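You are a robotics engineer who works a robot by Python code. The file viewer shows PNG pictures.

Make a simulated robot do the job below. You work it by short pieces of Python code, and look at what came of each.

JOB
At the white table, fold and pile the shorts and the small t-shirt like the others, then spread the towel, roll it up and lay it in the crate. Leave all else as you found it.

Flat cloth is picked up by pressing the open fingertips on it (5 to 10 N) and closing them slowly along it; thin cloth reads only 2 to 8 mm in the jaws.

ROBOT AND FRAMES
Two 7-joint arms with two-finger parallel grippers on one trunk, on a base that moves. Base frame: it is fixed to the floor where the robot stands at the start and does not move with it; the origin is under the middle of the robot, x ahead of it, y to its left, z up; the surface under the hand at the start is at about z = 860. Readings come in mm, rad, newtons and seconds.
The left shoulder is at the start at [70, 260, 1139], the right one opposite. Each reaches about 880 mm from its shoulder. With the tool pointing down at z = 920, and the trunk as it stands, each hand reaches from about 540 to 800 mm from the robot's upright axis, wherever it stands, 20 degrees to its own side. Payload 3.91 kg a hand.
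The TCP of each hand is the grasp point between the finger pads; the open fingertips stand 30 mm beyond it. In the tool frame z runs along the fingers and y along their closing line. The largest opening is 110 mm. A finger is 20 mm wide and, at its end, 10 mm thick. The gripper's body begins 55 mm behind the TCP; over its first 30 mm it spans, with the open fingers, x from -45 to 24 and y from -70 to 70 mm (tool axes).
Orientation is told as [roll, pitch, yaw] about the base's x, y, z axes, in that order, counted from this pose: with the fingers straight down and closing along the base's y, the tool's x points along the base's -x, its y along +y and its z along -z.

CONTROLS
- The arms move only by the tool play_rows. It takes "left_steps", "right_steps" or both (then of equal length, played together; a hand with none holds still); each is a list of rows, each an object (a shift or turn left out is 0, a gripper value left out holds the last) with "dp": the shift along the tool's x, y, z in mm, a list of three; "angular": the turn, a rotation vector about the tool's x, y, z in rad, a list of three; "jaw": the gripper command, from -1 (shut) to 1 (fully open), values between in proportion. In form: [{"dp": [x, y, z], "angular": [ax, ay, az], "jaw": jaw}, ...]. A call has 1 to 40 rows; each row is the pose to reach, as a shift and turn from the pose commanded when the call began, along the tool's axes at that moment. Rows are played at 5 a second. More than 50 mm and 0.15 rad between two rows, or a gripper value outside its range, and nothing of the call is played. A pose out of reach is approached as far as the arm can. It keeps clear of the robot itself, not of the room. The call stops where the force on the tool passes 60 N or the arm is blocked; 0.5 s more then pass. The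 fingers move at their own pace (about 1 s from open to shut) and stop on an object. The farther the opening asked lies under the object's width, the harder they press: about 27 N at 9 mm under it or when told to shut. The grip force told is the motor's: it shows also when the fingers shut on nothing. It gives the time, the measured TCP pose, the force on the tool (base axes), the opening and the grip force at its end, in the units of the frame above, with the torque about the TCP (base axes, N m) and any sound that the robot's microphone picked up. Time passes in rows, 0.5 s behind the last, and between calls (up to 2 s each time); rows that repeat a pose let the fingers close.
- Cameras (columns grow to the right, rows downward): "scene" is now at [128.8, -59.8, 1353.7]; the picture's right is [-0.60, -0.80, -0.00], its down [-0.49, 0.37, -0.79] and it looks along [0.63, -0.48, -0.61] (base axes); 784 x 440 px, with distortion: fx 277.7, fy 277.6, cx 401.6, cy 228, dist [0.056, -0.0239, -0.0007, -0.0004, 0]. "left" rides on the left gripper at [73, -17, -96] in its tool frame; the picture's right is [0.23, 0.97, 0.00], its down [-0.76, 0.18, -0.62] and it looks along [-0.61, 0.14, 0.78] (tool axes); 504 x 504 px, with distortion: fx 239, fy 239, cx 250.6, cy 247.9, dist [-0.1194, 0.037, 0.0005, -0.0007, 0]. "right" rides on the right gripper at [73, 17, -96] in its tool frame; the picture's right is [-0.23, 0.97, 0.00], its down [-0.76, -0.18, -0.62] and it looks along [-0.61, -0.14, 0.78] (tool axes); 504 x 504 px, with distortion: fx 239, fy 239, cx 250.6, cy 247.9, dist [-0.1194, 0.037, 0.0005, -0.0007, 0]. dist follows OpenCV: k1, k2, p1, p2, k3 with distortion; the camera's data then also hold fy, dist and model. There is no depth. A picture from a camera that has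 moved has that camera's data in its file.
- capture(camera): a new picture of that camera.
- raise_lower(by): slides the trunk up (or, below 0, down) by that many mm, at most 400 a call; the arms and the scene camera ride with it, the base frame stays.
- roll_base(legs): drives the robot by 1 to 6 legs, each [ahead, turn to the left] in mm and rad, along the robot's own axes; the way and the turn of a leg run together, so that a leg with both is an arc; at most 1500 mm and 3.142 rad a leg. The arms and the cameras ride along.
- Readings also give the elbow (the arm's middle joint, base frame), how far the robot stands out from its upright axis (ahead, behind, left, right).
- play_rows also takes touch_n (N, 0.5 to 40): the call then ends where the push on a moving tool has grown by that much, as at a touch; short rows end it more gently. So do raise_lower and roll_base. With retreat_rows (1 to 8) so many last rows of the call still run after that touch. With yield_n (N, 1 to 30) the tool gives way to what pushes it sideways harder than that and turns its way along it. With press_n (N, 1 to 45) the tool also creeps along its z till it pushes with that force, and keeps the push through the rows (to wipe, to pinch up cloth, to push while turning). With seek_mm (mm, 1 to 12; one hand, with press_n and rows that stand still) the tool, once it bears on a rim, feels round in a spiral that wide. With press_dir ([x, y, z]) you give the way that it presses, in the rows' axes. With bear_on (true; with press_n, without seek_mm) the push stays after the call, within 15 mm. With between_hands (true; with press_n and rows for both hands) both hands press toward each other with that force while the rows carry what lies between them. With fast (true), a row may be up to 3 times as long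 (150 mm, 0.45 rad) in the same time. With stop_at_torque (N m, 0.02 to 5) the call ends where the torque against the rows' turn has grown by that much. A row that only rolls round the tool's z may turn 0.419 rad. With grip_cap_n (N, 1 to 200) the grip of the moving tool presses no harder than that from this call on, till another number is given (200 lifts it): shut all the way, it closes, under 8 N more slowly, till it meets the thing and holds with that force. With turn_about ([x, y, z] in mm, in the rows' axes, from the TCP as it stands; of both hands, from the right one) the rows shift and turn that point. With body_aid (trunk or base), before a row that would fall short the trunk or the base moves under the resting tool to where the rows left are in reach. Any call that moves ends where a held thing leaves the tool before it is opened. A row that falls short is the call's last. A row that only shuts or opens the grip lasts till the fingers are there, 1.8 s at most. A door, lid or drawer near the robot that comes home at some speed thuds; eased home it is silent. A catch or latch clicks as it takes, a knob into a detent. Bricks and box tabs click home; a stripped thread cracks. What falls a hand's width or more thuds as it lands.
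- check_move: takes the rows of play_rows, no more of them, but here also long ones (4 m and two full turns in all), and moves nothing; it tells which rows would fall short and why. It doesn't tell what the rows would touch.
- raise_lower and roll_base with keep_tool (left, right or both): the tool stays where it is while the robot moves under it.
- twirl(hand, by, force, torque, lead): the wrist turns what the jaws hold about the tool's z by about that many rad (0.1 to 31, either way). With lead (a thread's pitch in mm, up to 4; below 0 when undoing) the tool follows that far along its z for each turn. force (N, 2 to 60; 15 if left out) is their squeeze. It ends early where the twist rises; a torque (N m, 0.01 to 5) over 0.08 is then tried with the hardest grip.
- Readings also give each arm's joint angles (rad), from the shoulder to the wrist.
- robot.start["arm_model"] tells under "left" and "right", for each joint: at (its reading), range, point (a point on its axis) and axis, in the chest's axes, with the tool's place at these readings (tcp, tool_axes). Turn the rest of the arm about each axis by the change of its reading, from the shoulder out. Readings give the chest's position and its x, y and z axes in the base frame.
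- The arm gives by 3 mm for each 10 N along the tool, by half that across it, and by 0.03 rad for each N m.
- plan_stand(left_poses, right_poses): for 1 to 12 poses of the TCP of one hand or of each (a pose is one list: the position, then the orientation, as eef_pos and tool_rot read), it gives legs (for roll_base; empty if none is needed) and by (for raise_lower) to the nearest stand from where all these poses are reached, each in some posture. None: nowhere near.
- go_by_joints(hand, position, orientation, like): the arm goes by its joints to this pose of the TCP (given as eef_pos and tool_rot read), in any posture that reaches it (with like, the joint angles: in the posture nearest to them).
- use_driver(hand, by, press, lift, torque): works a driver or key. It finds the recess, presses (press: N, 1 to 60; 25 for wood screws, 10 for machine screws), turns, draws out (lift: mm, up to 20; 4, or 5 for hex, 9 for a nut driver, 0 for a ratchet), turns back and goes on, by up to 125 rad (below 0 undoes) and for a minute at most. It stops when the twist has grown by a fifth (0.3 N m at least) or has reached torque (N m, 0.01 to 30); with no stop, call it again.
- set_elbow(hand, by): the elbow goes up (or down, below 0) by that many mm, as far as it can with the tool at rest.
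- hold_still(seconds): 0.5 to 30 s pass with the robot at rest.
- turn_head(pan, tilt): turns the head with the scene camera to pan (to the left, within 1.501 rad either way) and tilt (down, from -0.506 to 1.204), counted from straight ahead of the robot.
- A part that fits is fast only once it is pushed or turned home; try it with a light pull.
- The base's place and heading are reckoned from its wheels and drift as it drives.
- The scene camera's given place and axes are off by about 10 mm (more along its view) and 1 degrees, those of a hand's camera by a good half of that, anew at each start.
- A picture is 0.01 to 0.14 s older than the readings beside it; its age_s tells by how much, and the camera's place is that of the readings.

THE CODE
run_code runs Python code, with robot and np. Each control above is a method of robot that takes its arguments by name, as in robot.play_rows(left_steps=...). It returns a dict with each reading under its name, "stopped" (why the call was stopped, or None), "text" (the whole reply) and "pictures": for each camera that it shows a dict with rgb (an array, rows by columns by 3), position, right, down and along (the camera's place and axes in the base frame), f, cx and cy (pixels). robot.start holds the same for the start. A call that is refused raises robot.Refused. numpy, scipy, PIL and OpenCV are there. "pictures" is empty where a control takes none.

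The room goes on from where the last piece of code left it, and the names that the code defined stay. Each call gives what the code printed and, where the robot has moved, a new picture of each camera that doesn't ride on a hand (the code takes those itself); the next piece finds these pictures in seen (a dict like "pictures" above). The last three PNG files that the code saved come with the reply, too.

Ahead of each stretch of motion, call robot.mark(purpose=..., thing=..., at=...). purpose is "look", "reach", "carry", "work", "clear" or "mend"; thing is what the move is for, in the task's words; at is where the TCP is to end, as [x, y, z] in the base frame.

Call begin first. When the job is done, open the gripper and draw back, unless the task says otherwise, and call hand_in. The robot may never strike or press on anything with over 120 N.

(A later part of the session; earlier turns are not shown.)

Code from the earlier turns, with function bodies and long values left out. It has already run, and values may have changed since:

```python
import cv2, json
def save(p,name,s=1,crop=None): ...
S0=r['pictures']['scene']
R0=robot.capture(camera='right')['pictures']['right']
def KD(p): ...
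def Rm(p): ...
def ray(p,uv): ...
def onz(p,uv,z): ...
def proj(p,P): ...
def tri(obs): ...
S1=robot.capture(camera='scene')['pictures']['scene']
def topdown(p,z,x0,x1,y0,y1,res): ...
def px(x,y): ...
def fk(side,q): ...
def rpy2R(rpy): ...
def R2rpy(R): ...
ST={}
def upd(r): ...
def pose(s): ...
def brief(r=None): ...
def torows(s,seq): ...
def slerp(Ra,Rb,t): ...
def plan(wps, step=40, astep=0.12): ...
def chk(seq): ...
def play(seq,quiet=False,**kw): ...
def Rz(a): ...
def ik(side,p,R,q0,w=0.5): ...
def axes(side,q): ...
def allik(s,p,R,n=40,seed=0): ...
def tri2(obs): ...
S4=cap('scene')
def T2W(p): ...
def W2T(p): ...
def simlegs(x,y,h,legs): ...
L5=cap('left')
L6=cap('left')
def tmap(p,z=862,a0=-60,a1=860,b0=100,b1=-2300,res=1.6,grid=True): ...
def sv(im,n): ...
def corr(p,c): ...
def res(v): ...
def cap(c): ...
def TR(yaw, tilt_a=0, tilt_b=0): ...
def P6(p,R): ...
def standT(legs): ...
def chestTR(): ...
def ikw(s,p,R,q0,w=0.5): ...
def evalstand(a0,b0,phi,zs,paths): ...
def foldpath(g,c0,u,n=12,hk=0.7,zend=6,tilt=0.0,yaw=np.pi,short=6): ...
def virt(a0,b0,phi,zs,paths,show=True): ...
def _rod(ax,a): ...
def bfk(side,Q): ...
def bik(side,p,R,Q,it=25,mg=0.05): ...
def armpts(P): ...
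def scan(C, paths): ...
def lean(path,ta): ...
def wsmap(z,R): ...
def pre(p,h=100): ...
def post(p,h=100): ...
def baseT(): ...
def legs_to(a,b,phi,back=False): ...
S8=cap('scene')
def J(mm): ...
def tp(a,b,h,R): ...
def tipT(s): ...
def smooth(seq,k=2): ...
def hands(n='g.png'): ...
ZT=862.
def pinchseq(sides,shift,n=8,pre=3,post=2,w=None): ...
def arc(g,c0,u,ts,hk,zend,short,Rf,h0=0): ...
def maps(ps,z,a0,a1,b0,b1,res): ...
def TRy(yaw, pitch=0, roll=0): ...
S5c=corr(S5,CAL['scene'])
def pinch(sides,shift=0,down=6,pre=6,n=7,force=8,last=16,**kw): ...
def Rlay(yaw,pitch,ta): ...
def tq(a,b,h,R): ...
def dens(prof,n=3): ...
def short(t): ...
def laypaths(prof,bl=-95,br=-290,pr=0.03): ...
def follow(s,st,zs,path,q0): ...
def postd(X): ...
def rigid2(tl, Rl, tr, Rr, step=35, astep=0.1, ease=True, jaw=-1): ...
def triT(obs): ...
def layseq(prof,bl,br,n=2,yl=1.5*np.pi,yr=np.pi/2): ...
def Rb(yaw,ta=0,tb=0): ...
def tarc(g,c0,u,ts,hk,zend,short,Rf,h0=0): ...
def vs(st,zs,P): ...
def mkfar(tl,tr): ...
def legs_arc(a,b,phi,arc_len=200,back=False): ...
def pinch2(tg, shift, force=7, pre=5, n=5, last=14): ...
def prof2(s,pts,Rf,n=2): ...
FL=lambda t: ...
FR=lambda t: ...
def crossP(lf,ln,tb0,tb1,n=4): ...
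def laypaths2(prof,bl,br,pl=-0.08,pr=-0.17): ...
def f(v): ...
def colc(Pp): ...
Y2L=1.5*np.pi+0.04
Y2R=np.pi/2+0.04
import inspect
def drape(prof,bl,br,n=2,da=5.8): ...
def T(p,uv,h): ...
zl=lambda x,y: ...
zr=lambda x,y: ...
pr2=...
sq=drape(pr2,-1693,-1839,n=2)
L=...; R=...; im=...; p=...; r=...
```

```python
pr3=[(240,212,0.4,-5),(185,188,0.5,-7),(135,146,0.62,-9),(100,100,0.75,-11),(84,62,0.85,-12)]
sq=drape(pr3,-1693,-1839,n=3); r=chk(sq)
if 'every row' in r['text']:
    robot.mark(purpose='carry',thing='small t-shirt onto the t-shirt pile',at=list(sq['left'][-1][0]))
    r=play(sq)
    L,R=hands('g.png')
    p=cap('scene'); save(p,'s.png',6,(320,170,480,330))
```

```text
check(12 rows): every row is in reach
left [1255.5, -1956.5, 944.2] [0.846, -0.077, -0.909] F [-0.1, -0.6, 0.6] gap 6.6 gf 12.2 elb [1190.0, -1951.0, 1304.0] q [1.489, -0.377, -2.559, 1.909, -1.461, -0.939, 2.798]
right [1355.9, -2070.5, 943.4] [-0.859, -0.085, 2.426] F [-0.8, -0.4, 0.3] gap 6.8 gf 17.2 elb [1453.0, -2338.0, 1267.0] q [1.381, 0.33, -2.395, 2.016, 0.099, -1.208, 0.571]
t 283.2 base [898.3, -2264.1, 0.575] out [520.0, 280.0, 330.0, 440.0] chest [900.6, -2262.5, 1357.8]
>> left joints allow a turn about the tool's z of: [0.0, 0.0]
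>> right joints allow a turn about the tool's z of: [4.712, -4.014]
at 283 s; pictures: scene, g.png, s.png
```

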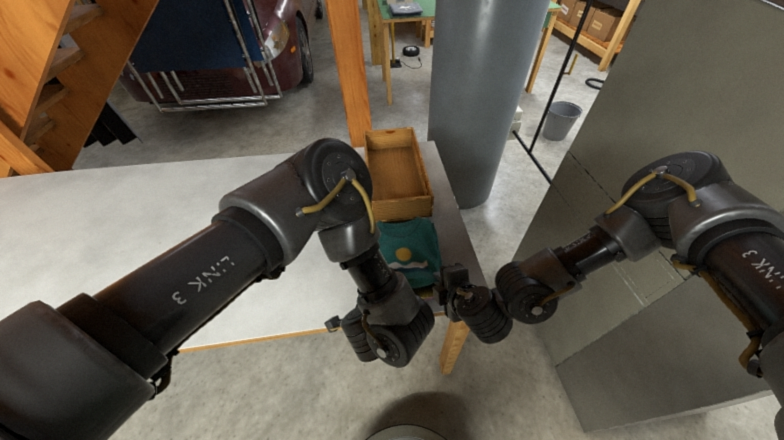

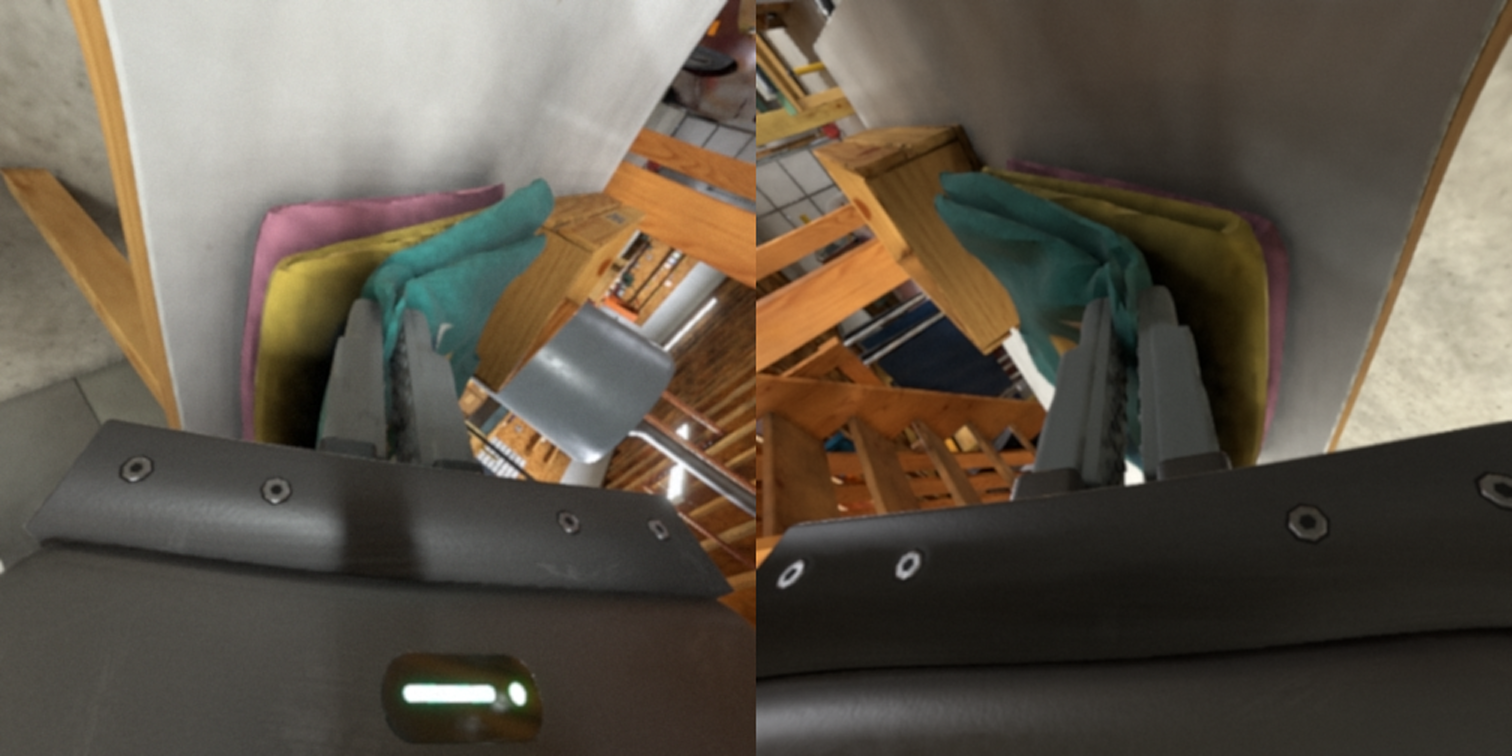

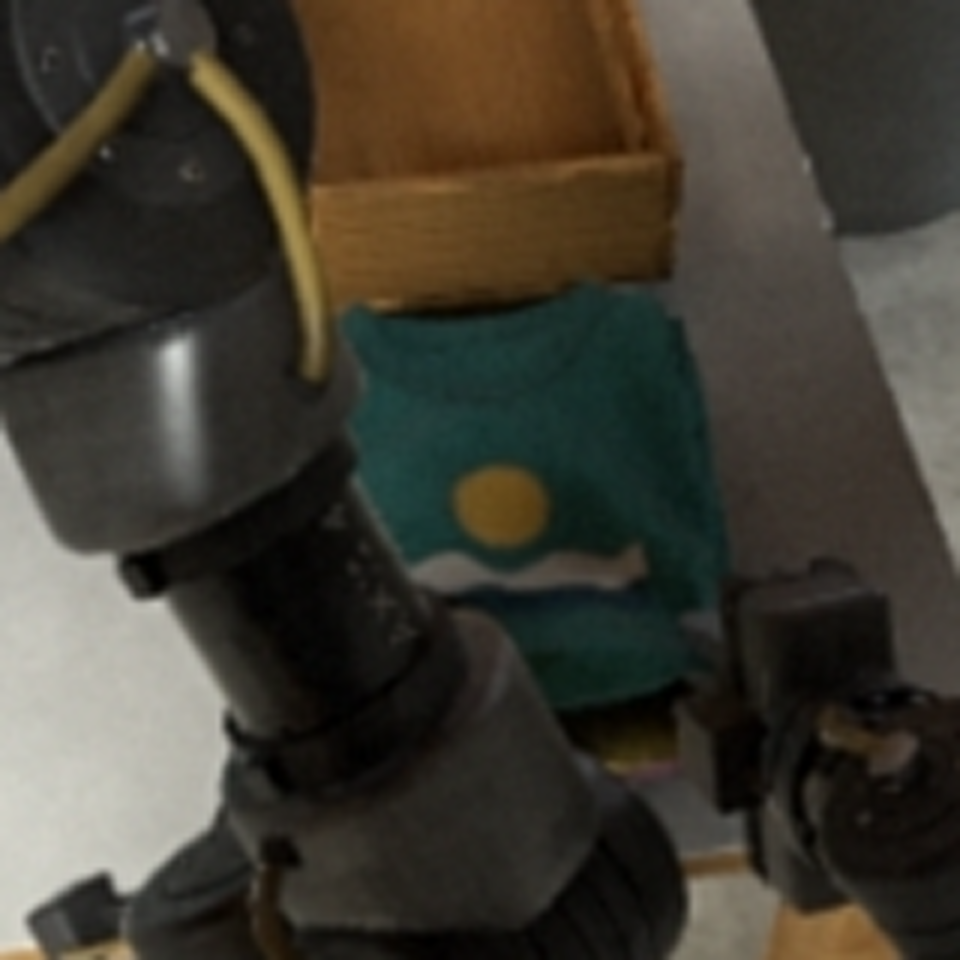

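```python
print(tipT('left'),tipT('right'))
print('L yellow near corner',T(L,np.array([276,265])/1.5,30),'near edge mid',T(L,np.array([256,400])/1.5,28),'pink',T(L,np.array([268,212])/1.5,10))
print('L pink far',T(L,np.array([503,186])/1.5,10),'teal hem',T(L,np.array([545,183])/1.5,28),'teal sh',T(L,np.array([545,240])/1.5,40))
print('R yellow near corner',T(R,np.array([1245-756,222])/1.5,28),'mid',T(R,np.array([1266-756,380])/1.5,28))
print('R yellow far',T(R,np.array([985-756,168])/1.5,20),'teal hem',T(R,np.array([942-756,175])/1.5,28),'teal sh',T(R,np.array([937-756,200])/1.5,38))
s=lambda x,y:(320+x/6,170+y/6)
print('neck',T(p,[s(355,305),s(590,285),s(655,290),s(682,320)],40), 'fold apex',T(p,[s(600,705)],75))
im=np.hstack([cv2.resize(L['rgb'][100:300,150:400],None,fx=3.2,fy=3.2,interpolation=cv2.INTER_CUBIC),cv2.resize(R['rgb'][100:300,110:360],None,fx=3.2,fy=3.2,interpolation=cv2.INTER_CUBIC)])
sv((255*(im/255.)**0.65).astype('uint8'),'z.png')
```

```text
[   83.57 -1706.08    61.6 ] [   87.5  -1850.4     61.03]
L yellow near corner [[   55. -1693.]] near edge mid [[   52. -1772.]] pink [[   64. -1681.]]
L pink far [[  292. -1673.]] teal hem [[  338. -1662.]] teal sh [[  400. -1719.]]
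R yellow near corner [[   59. -1879.]] mid [[   45. -1809.]]
R yellow far [[  285. -1870.]] teal hem [[  379. -1858.]] teal sh [[  406. -1835.]]
neck [[  317. -1714.]
 [  317. -1836.]
 [  309. -1869.]
 [  287. -1879.]] fold apex [[   58. -1801.]]
at 283 s; pictures: z.png
```

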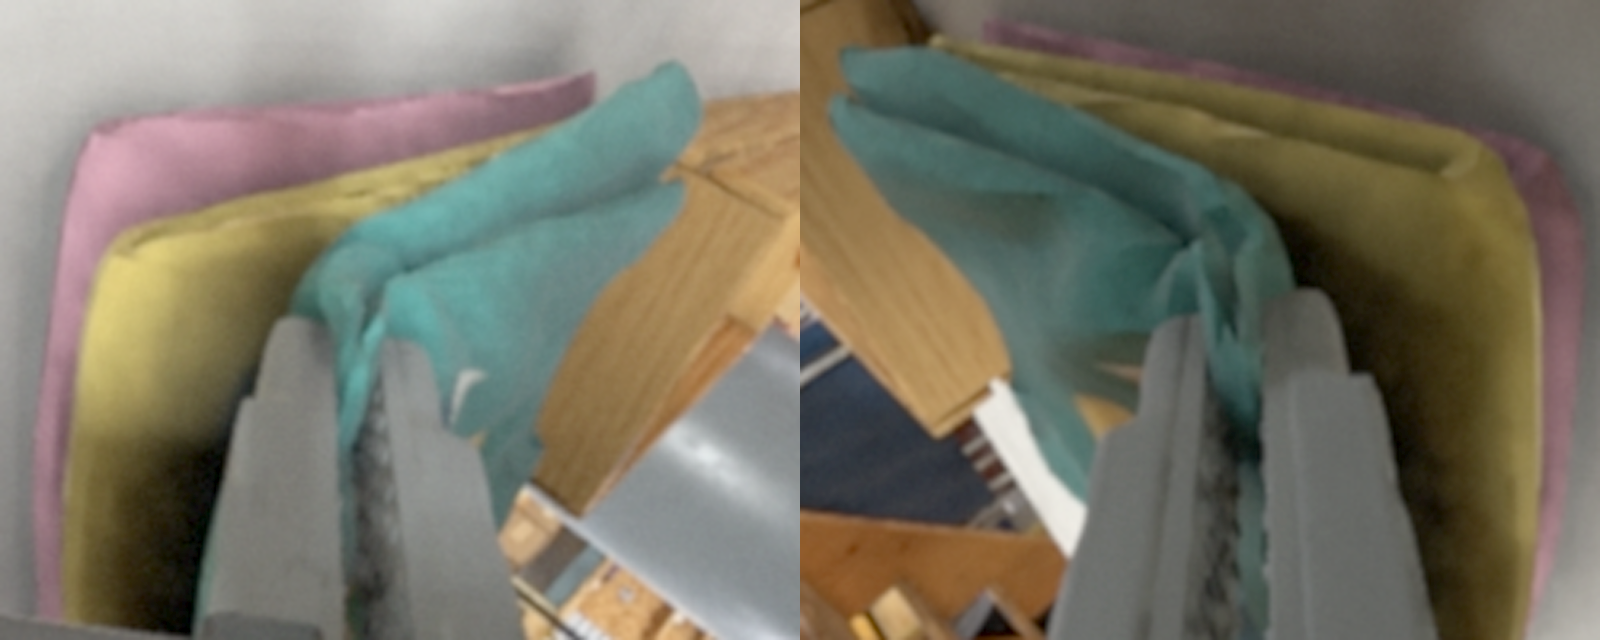

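```python
print('hem',triT([(R,(124,116.7)),(p,s(682,320))]))
print('sh',triT([(R,(120.7,133)),(p,s(655,290))]))
print('sh',triT([(R,(120.7,133)),(p,s(682,320))]))
for h in (40,50,60): print(h,T(L,np.array([545,183])/1.5,h),T(L,np.array([545,240])/1.5,h),T(R,(124,116.7),h),T(R,(120.7,133),h))
```

```text
hem (array([  278., -1878.,    52.]), array([1.6, 1.6]))
sh (array([  290., -1864.,    62.]), array([0.1, 0.1]))
sh (array([  263., -1872.,    68.]), array([0.9, 0.9]))
40 [[  295. -1658.]] [[  400. -1719.]] [[  330. -1869.]] [[  395. -1838.]]
50 [[  260. -1654.]] [[  353. -1709.]] [[  289. -1877.]] [[  346. -1850.]]
60 [[  225. -1650.]] [[  307. -1698.]] [[  248. -1886.]] [[  297. -1862.]]
at 283 s; pictures: none, as the robot has not moved
```

```python
def drape2(prof,bl,br,n=1,da=4):
    seq={'left':[],'right':[]}
    for a,h,t,db,g in dens(prof,n)[1:]:
        A=Rlay(Y2L,-0.08,t);B=Rlay(Y2R,-0.17,t); j=-1 if g<=7 else J(g)
        seq['left'].append((tp(a-da/2,bl+db,h,A),A,j)); seq['right'].append((tp(a+da/2,br+db,h,B),B,j))
    return seq
pr4=[(85,61,0.85,-12,7),(81,57,0.85,-12,7),(78,54,0.85,-12,7),(78,56,0.85,-12,16),(78,59,0.85,-12,26),(78,59,0.85,-12,26),(68,61,0.85,-12,26),(55,64,0.8,-12,26),(42,70,0.72,-12,26),(30,82,0.62,-12,26),(25,105,0.5,-12,26),(28,140,0.38,-12,26),(35,180,0.26,-12,26)]
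sq=drape2(pr4,-1693,-1839); r=chk(sq)
print(robot.start['arm_model']['left'])
```

```text
check(12 rows): left hand would fall short: row 1, 2, 3, 4, 5, 6, 7 (row 1: joint 2, 3, 5 at its end (1 is at the shoulder); short by 8.0 mm and 0.017 rad; another posture of the arm reaches the last pose; with body_aid the robot looks for a place from which the rows are in reach)
{'at': [2.62306, -0.22585, -2.29214, 1.58703, -0.46688, 0.99362, -2.69409], 'range': [[-1.15192, 2.96706], [-0.40143, 2.56563], [-2.56563, 2.56563], [0.03491, 2.51327], [-1.46608, 1.46608], [-2.00713, 2.00713], [-3.00197, 3.00197]], 'point': [[69.9, 188.1, 0.0], [69.9, 260.4, 0.0], [124.7, 235.0, 96.1], [267.8, 153.1, 305.7], [395.0, -23.2, 218.7], [453.7, -51.2, 176.5], [453.8, -51.1, 121.5]], 'axis': [[0.0, -1.0, 0.0002], [-0.8686, 0.0001, 0.4956], [-0.483, 0.2236, -0.8466], [0.7255, 0.6435, -0.2439], [-0.4909, 0.2355, -0.8388], [0.4308, 0.9025, 0.0013], [-0.0019, -0.0005, 1.0]], 'slides': [False, False, False, False, False, False, False], 'tcp': [454.1, -51.1, -13.5], 'tool_axes': [[-1.0, -0.0021, -0.0019], [-0.0021, 1.0, 0.0005], [0.0019, 0.0005, -1.0]]}
at 283 s; pictures: scene
```

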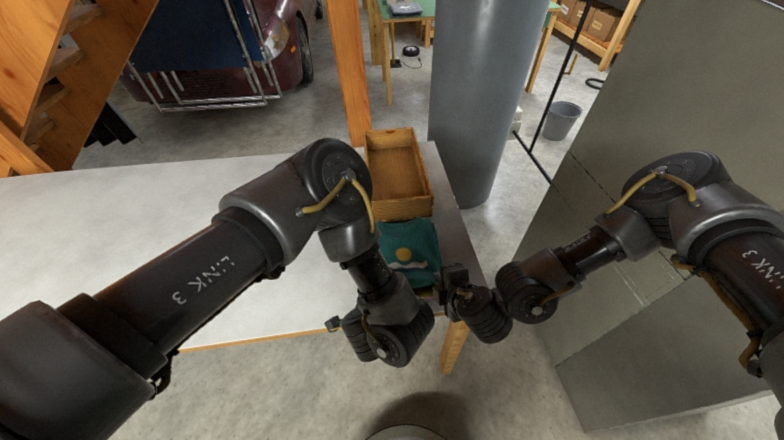

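```python
for t0 in (0.78,0.72,0.65):
    pr4=[(85,61,0.85,-12,7),(81,57,(0.85+t0)/2-0.02,-12,7),(77,53,t0,-12,7),(77,55,t0,-12,16),(77,58,t0,-12,26),(77,58,t0,-12,26),(68,61,t0-0.03,-12,26),(55,64,t0-0.08,-12,26),(42,70,t0-0.14,-12,26),(30,82,t0-0.22,-12,26),(25,105,0.4,-12,26),(28,140,0.3,-12,26),(35,180,0.2,-12,26)]
    sq=drape2(pr4,-1693,-1839); r=chk(sq)
```

```text
check(12 rows): every row is in reach
check(12 rows): every row is in reach
check(12 rows): every row is in reach
at 283 s; pictures: scene
```

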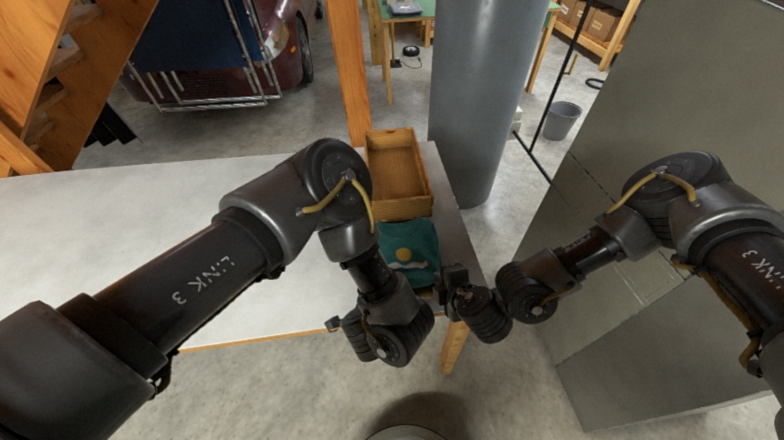

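```python
t0=0.78
pr4=[(85,61,0.85,-12,7),(81,57,0.8,-12,7),(77,53,t0,-12,7),(77,55,t0,-12,16),(77,58,t0,-12,26),(77,58,t0,-12,26),(68,61,t0-0.03,-12,26),(55,64,t0-0.08,-12,26),(42,70,t0-0.14,-12,26),(30,82,t0-0.22,-12,26),(25,105,0.43,-12,26),(28,135,0.3,-12,26)]
sq=drape2(pr4,-1693,-1839)
for k,(a,h,t,d) in enumerate([(35,165,0.2,20),(45,190,0.1,50),(55,205,0.03,85),(60,210,0,110)]):
    A=Rlay(Y2L,-0.08,t);B=Rlay(Y2R,-0.17,t)
    sq['left'].append((tp(a,-1705+d,h,A),A,J(26))); sq['right'].append((tp(a,-1851-d*0.9,h,B),B,J(26)))
r=chk(sq)
if 'every row' in r['text']:
    robot.mark(purpose='carry',thing='small t-shirt onto the t-shirt pile',at=list(sq['left'][1][0]))
    r=play({s:q[:2] for s,q in sq.items()},quiet=True)
    robot.mark(purpose='clear',thing='small t-shirt',at=list(sq['left'][-1][0]))
    r=play({s:q[2:] for s,q in sq.items()})
    L,R=hands('g.png')
    p=cap('scene'); save(p,'s.png',6,(320,170,480,330))
```

```text
check(15 rows): every row is in reach
left [1182.5, -1872.4, 1102.4] [0.003, -0.08, -0.838] F [-0.3, -0.1, 0.3] gap 25.7 gf 0.1 elb [1019.0, -1701.0, 1461.0] q [1.913, 0.475, -2.051, 2.126, -1.068, 0.077, 1.766]
right [1414.8, -2150.2, 1103.2] [0.0, -0.169, 2.307] F [-0.3, 0.1, -0.1] gap 26.0 gf 0.0 elb [1475.0, -2414.0, 1412.0] q [1.759, 0.567, -1.841, 1.911, -1.203, 0.159, 1.19]
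t 287.9 base [898.3, -2264.2, 0.575] out [560.0, 280.0, 480.0, 510.0] chest [900.3, -2262.6, 1357.4]
>> left joints allow a turn about the tool's z of: [4.712, -1.222]
>> right joints allow a turn about the tool's z of: [1.745, -4.363]
at 288 s; pictures: scene, g.png, s.png
```

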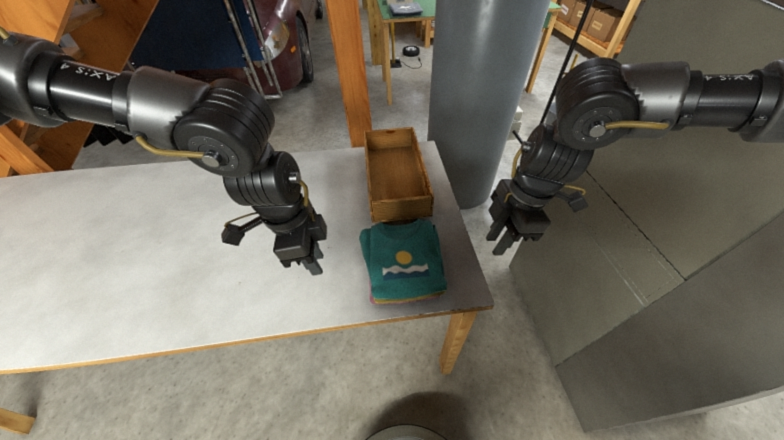

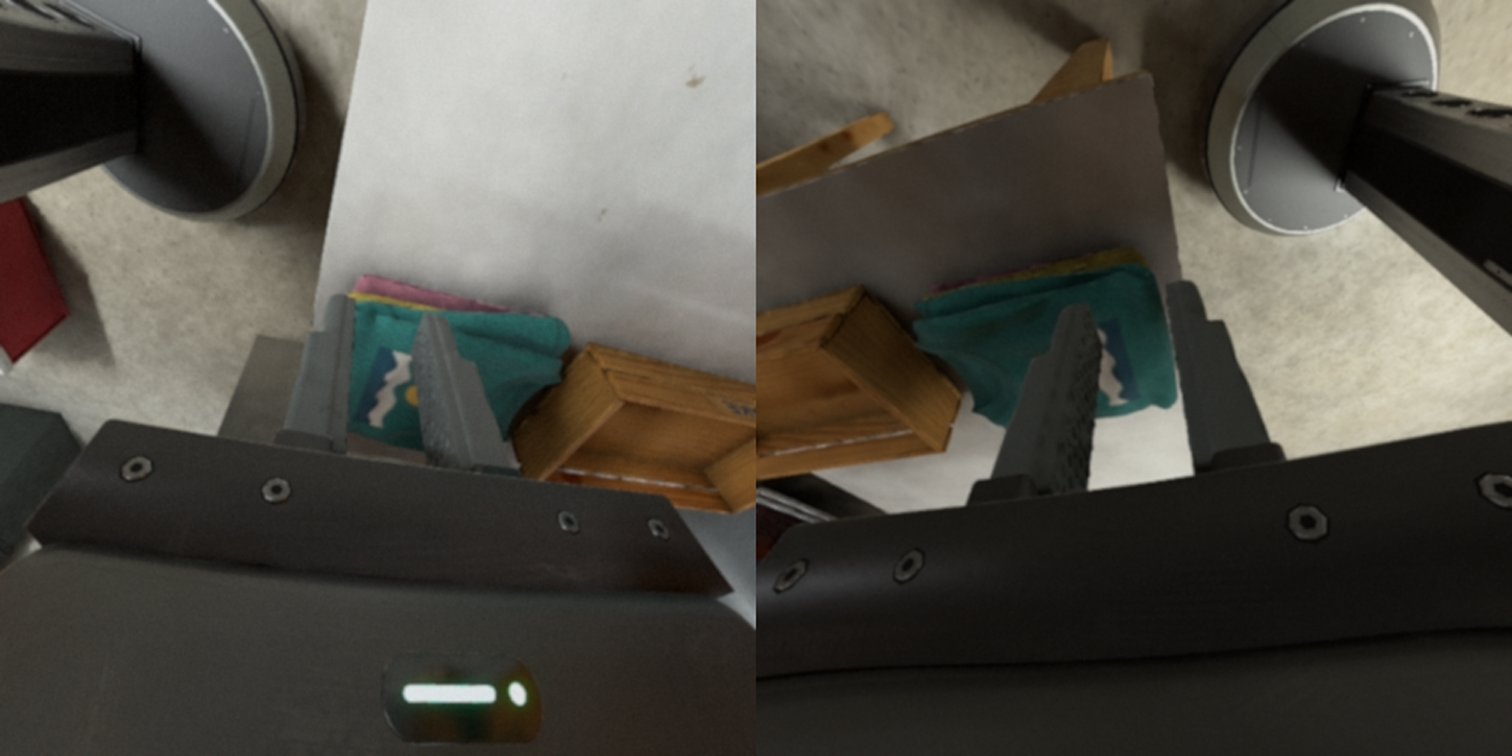

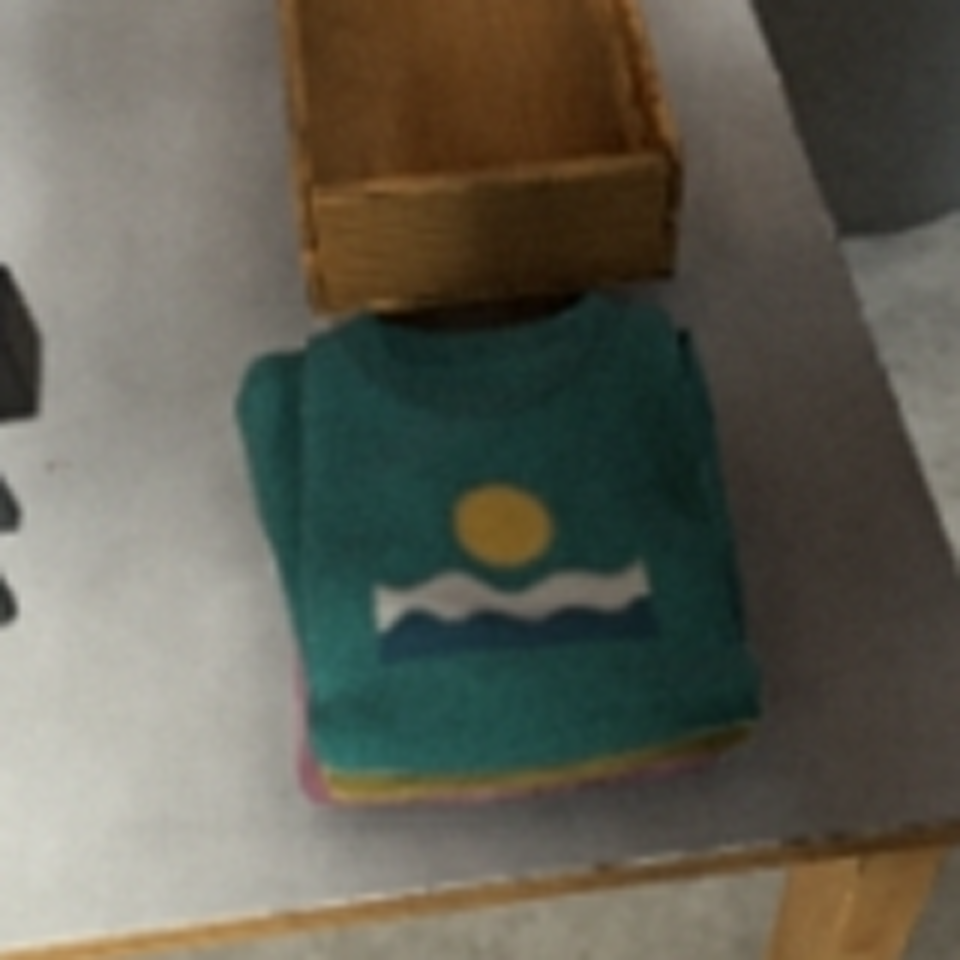

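```python
p=cap('scene')
sv(np.hstack([tmap(p,ZT+55,-30,400,-1600,-1980,0.6),tmap(p,ZT+85,350,780,-1600,-1980,0.6)]),'m.png')
save(p,'s.png',8,(345,115,455,235))
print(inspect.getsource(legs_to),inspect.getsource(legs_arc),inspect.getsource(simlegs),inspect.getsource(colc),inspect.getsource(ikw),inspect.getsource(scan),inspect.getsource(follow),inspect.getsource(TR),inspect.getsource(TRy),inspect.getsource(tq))
```

```text
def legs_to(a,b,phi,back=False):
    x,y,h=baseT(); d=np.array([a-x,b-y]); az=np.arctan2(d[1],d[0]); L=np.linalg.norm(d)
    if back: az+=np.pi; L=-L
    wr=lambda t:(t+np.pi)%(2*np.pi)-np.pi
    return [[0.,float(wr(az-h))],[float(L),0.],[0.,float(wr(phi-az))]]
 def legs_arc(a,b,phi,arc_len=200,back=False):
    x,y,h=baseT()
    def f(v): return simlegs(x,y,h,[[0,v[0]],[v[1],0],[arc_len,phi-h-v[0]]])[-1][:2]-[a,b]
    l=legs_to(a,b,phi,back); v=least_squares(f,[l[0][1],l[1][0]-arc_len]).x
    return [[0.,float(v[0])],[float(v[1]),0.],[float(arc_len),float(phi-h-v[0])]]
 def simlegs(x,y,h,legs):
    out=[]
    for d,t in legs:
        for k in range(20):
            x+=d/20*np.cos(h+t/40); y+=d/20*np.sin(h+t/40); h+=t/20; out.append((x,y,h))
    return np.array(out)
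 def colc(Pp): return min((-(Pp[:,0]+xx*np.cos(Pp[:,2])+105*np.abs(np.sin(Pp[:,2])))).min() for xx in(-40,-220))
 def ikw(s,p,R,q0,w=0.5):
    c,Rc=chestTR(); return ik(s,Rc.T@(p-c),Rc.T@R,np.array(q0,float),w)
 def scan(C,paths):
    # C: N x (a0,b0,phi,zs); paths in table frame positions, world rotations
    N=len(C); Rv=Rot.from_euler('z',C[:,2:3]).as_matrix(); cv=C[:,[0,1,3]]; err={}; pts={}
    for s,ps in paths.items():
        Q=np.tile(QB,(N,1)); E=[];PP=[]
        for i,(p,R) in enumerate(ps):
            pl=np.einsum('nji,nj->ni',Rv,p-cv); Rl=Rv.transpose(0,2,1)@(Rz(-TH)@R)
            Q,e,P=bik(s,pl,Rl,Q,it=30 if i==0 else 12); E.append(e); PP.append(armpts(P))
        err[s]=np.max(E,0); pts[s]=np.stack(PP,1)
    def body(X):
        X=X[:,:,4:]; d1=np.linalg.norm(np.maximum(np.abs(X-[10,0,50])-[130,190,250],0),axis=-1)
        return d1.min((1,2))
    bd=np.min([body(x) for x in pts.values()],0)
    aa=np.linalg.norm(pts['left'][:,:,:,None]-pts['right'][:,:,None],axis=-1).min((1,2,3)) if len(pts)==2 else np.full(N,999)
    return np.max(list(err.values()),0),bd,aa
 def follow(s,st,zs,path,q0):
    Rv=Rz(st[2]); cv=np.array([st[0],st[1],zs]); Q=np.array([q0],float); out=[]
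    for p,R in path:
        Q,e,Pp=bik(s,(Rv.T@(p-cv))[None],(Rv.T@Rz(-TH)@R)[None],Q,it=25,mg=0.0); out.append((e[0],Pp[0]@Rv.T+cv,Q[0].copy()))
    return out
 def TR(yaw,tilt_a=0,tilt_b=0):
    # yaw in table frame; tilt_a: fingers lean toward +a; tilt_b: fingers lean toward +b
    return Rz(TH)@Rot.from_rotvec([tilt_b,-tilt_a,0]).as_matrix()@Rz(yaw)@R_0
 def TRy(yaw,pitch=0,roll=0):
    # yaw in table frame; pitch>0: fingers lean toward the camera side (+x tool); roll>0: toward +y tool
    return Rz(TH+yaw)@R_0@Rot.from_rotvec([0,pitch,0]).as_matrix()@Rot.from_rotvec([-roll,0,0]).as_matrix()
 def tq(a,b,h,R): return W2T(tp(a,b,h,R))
at 288 s; pictures: m.png, s.png
```

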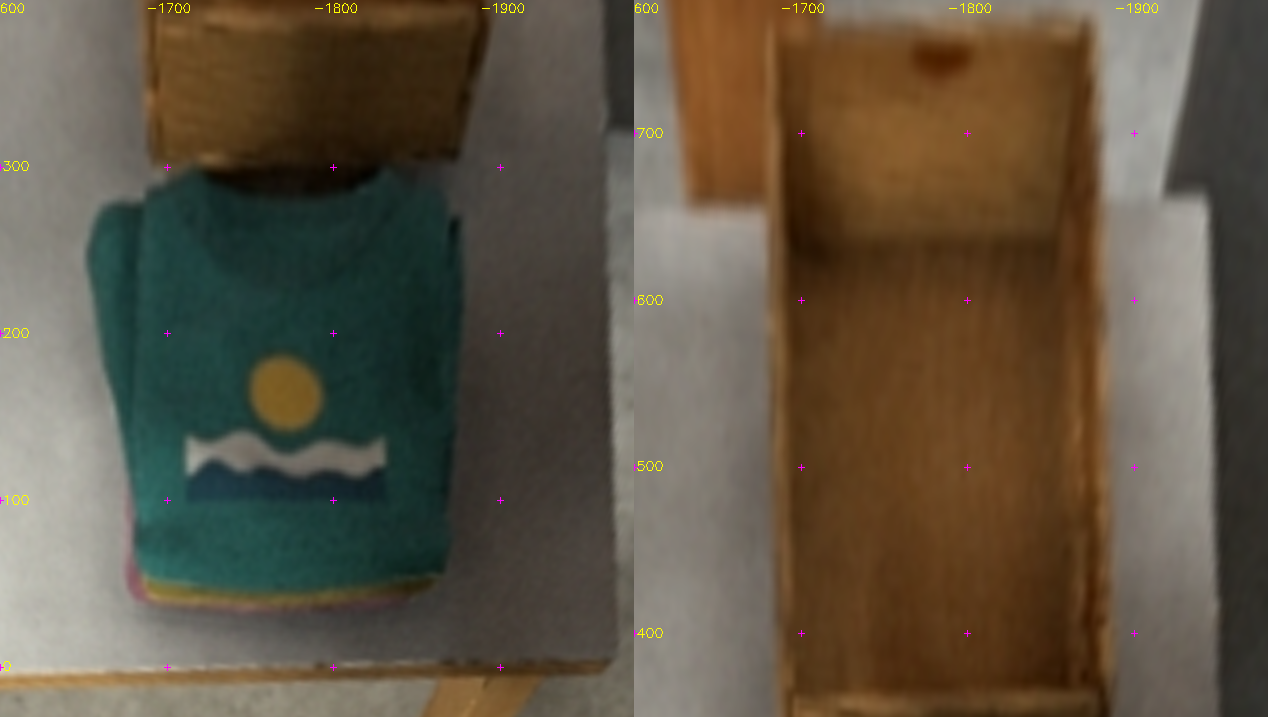

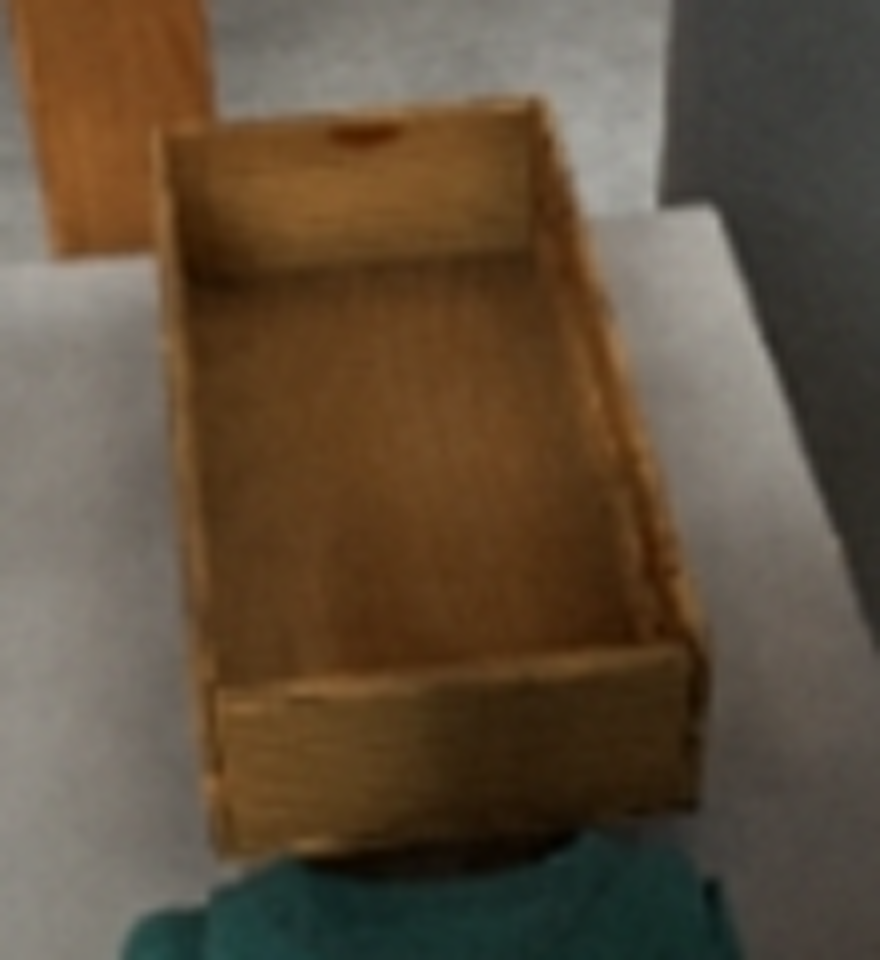

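```python
import os
pics={k:v for k,v in globals().items() if isinstance(v,dict) and 'rgb' in v}
tw=T2W([550,-230,ZT+30])
for k,v in pics.items():
    try:
        uv=proj(v,tw[None])[0]; d=np.linalg.norm(tw-np.array(v['position'])); fr=(tw-np.array(v['position']))@np.array(v['along'])
        print(k,v['rgb'].shape,W2T(np.array(v['position'])).round(),uv.round(),round(d),fr>0)
    except Exception as e: print(k,e)
print([f for f in os.listdir('.')][:80])
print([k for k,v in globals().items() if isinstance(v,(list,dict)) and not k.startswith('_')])
```

```text
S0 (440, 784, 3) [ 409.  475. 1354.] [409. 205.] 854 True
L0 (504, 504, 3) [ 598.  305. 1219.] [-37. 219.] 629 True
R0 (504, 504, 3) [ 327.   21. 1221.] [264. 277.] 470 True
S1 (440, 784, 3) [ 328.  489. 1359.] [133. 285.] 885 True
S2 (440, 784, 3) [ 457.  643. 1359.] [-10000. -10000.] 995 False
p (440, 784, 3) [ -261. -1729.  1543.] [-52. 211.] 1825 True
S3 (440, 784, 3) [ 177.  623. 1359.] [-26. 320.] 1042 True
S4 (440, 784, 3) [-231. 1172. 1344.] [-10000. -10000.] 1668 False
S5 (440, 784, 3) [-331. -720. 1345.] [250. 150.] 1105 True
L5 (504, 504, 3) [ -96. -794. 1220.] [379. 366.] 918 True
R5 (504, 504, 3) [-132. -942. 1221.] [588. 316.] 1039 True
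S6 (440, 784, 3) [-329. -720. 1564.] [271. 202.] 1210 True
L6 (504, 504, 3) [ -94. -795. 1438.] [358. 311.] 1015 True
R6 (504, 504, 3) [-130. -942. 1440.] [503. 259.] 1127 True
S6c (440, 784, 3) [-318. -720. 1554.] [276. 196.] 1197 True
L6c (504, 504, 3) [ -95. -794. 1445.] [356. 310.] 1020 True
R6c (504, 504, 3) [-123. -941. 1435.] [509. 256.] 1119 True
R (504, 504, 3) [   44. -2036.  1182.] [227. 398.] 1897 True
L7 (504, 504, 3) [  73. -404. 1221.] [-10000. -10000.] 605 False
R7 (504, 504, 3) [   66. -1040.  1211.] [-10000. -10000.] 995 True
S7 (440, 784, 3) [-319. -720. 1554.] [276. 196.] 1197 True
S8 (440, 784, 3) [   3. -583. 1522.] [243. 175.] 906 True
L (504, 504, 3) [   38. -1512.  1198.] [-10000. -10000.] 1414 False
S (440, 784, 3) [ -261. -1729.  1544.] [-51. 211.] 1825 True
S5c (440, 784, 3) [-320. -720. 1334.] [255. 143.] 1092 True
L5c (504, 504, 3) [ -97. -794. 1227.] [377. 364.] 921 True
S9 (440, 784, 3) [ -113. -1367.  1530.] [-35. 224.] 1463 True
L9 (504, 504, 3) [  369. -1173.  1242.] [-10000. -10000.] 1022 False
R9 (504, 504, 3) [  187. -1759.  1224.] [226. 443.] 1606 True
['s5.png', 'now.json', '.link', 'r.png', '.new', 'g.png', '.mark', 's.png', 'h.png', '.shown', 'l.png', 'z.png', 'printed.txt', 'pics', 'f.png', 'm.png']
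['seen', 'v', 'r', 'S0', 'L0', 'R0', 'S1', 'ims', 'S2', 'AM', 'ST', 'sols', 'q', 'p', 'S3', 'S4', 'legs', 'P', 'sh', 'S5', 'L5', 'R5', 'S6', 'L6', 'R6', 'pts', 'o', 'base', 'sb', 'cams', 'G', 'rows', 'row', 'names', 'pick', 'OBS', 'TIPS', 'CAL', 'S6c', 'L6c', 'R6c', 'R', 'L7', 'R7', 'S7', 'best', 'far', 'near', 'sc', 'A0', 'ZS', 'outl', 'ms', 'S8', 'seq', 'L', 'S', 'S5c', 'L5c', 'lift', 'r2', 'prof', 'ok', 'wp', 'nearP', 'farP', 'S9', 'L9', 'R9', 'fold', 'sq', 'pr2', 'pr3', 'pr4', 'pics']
at 288 s; pictures: none, as the robot has not moved
```

```python
def cropat(p,X,w,size=520):
    u,v=proj(p,np.array(X)[None])[0]; M=np.array([[size/(2*w),0,-(u-w)*size/(2*w)],[0,size/(2*w),-(v-w)*size/(2*w)]])
    return cv2.warpAffine(p['rgb'],M,(size,size),flags=cv2.INTER_CUBIC)
sv(np.vstack([np.hstack([cropat(R0,tw,105),cropat(S0,tw,65),cropat(S1,tw,70)]),np.hstack([cropat(S8,tw,75),cropat(L5,tw,70),cropat(L6,tw,60)])]),'m.png')
print(os.listdir('pics')[:10],len(os.listdir('pics')))
```

```text
['001_scene.png', '090_scene.png', '336_scene.png', '454_scene.json', '327_right.json', '326_left.json', '394_right.json', '486_right.json', '427_left.json', '358_right.png'] 440
at 288 s; pictures: m.png
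```

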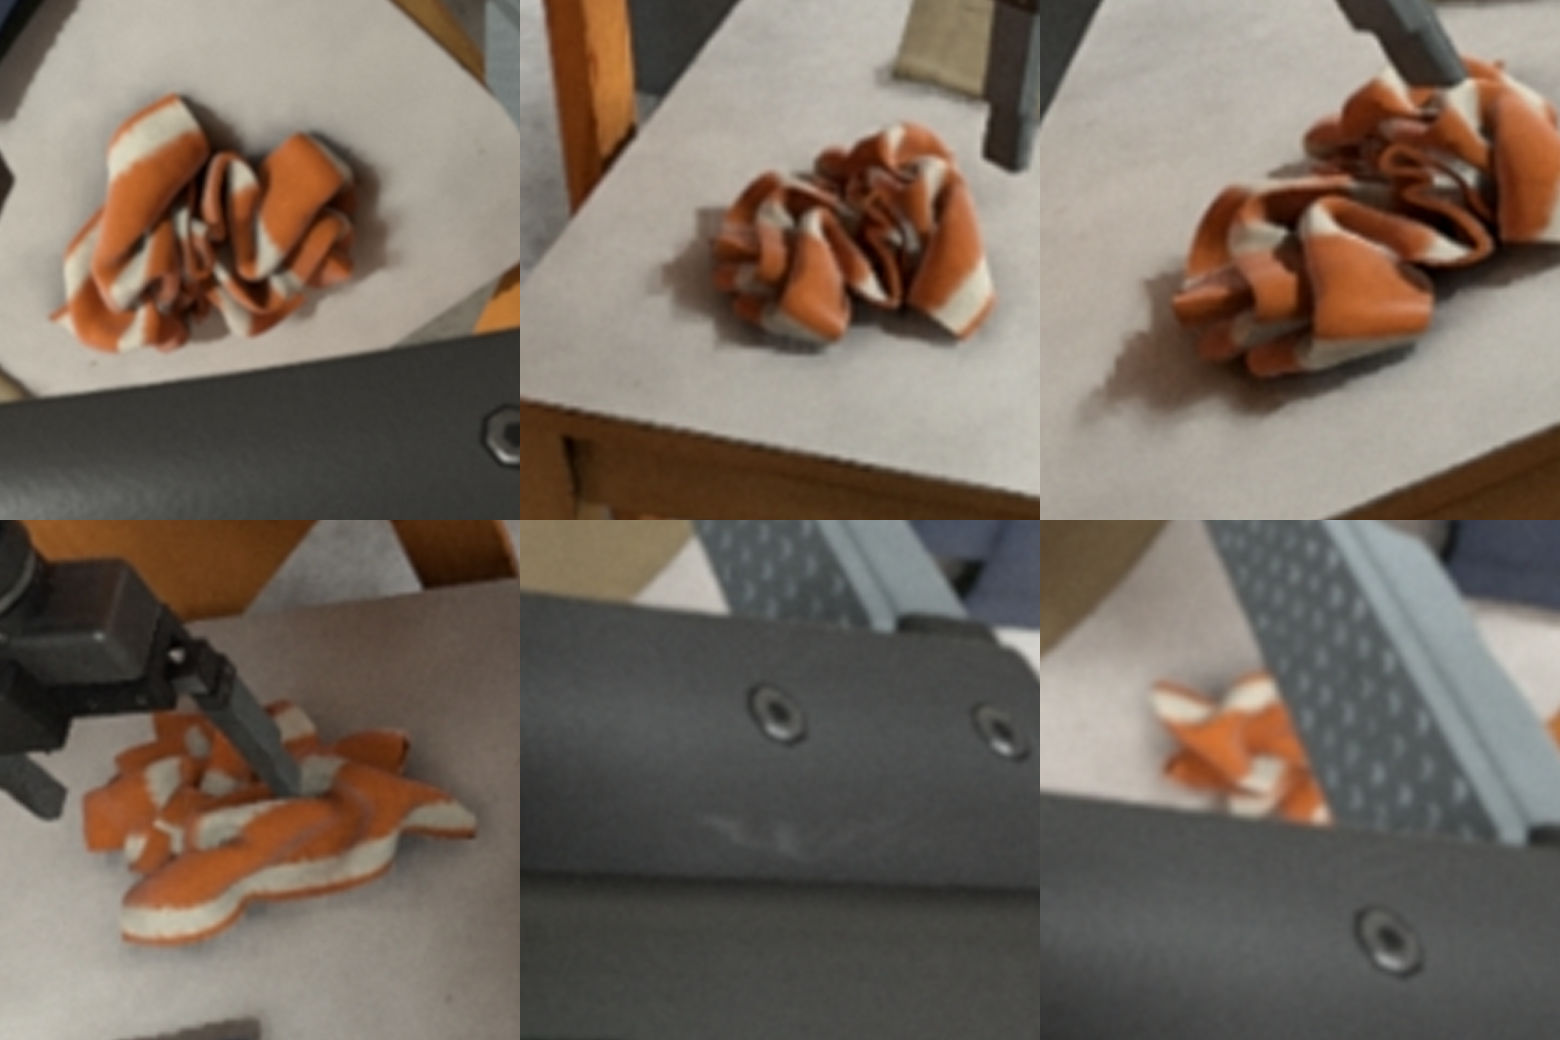

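```python
RL=TR(1.5*np.pi-0.1,0.1); RR=TR(np.pi/2+0.1,0.1)
P={'left':[(tq(455,-140,h,RL),RL) for h in (200,100,0)],'right':[(tq(490,-365,h,RR),RR) for h in (200,100,0)]}
for st in [(-110,-430,0.2),(-130,-420,0.25),(-150,-400,0.2),(-110,-450,0.3),(-130,-480,0.35),(-170,-380,0.15)]:
    print(st,round(np.hypot(st[0]-60,st[1]+100)),vs(st,1358,P))
sv(tmap(S5c,ZT-400,-300,500,300,-700,1.2),'m.png')
```

```text
(-110, -430, 0.2) 371 every row is in reach
(-130, -420, 0.25) 372 every row is in reach
(-150, -400, 0.2) 366 every row is in reach
(-110, -450, 0.3) 389 every row is in reach
(-130, -480, 0.35) 425 every row is in reach
(-170, -380, 0.15) 362 every row is in reach
at 288 s; pictures: scene, m.png
```

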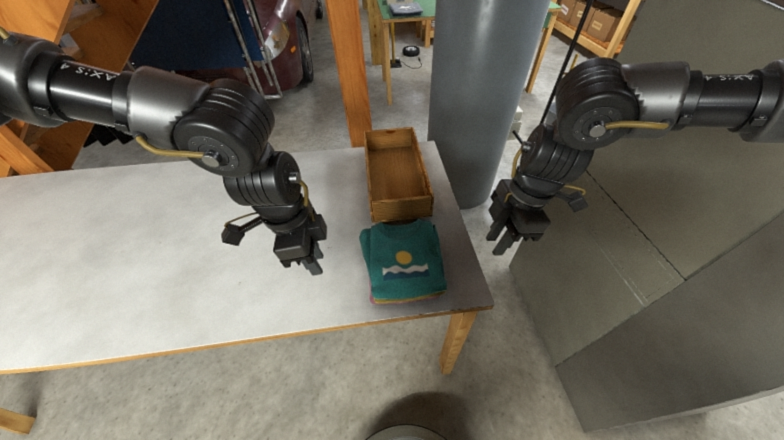

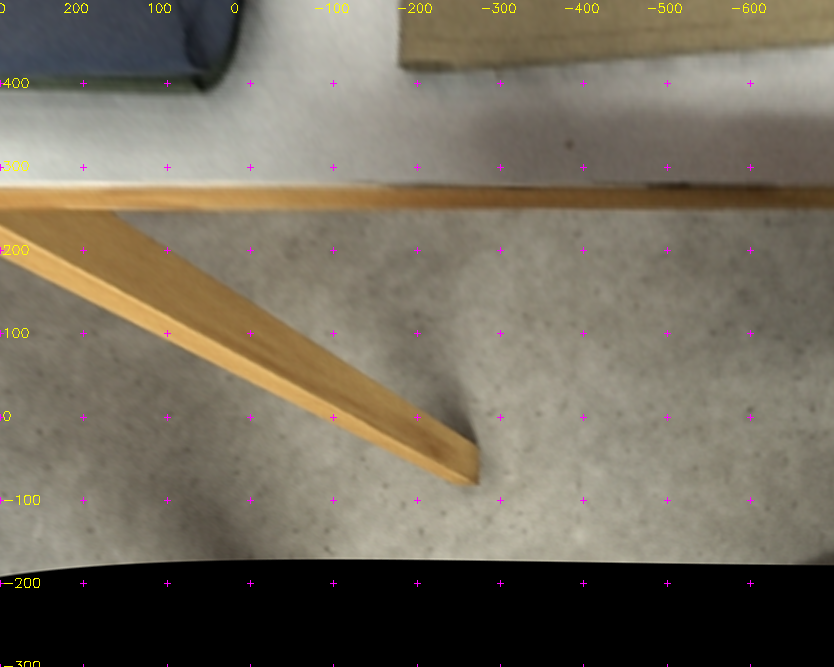

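```python
def bodypts():
    x,y,h=baseT(); out=[]
    for s in ('left','right'):
        p0,R0_=pose(s)
        for P_ in (np.array(ST[s+'_elbow']) if s+'_elbow' in ST else None,p0,p0+R0_@np.array([100,0,-96])):
            if P_ is not None: out.append(Rz(-h)@(W2T(P_)-[x,y,0]))
    return np.array(out)
print([k for k in ST if 'elb' in k])
B_=bodypts(); print(B_.round())
for al in (250,400,500):
    lg=legs_arc(-150,-420,0.2,al); Pp=simlegs(*baseT(),lg)
    X=np.array([(Rz(h)@B_.T).T+[x,y,0] for x,y,h in Pp])
    print(al,np.round(lg,2).tolist(),'col',round(colc(Pp)),'post',round(postd(X)),'leg',round(np.hypot(Pp[:,0]-60,Pp[:,1]+100).min()))
```

```text
['left_elbow', 'right_elbow']
[[ 404.  408. 1461.]
 [ 449.  175. 1102.]
 [ 431.  281. 1190.]
 [ 401. -439. 1412.]
 [ 493. -184. 1103.]
 [ 512. -297. 1181.]]
250 [[0.0, 1.6], [1122.56, 0.0], [250.0, -1.28]] col 168 post 83 leg 383
400 [[0.0, 1.67], [1007.53, 0.0], [400.0, -1.35]] col 168 post 98 leg 383
500 [[0.0, 1.72], [931.45, 0.0], [500.0, -1.4]] col 168 post 107 leg 383
at 288 s; pictures: none, as the robot has not moved
```

```python
for st in [(-140,-480,0.28),(-130,-500,0.3),(-120,-520,0.35)]:
    lg=legs_arc(*st,400); Pp=simlegs(*baseT(),lg)
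    X=np.array([(Rz(h)@B_.T).T+[x,y,0] for x,y,h in Pp])
    print(st,np.round(lg,2).tolist(),'col',round(colc(Pp)),'post',round(postd(X)),vs(st,1358,P))
```

```text
(-140, -480, 0.28) [[0.0, 1.65], [937.69, 0.0], [400.0, -1.25]] col 149 post 162 every row is in reach
(-130, -500, 0.3) [[0.0, 1.64], [916.28, 0.0], [400.0, -1.22]] col 137 post 185 every row is in reach
(-120, -520, 0.35) [[0.0, 1.63], [891.29, 0.0], [400.0, -1.15]] col 122 post 208 every row is in reach
at 288 s; pictures: scene
```

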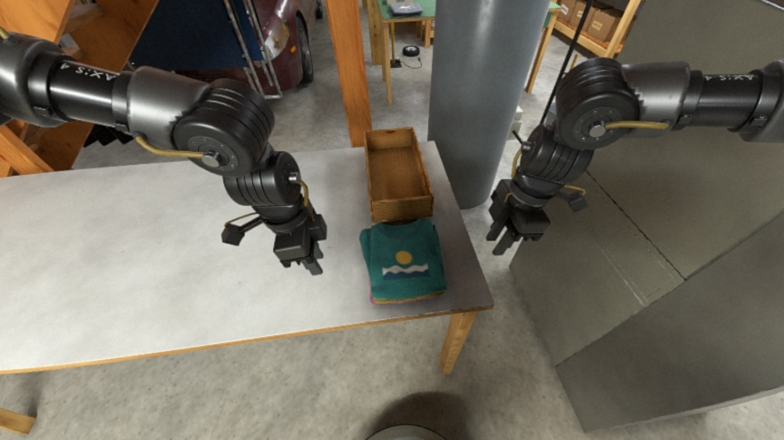

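```python
st=(-130,-490,0.29); lg=legs_arc(*st,400); Pp=simlegs(*baseT(),lg)
X=np.array([(Rz(h)@B_.T).T+[x,y,0] for x,y,h in Pp]).reshape(-1,3)
ims=[]
for p_ in (S4,S5c):
    im=p_['rgb'].copy(); F=X.copy(); F[:,2]=0
    W=np.array([T2W(x) for x in F]); ok=(W-np.array(p_['position']))@np.array(p_['along'])>100
    for u,v in proj(p_,W[ok]):
        if 0<u<784 and 0<v<440: cv2.circle(im,(int(u),int(v)),1,(255,0,255),-1)
    ims.append(im)
sv(np.vstack(ims),'m.png'); print(X[:,0].min())
```

```text
-794.9405339803341
at 288 s; pictures: m.png
```

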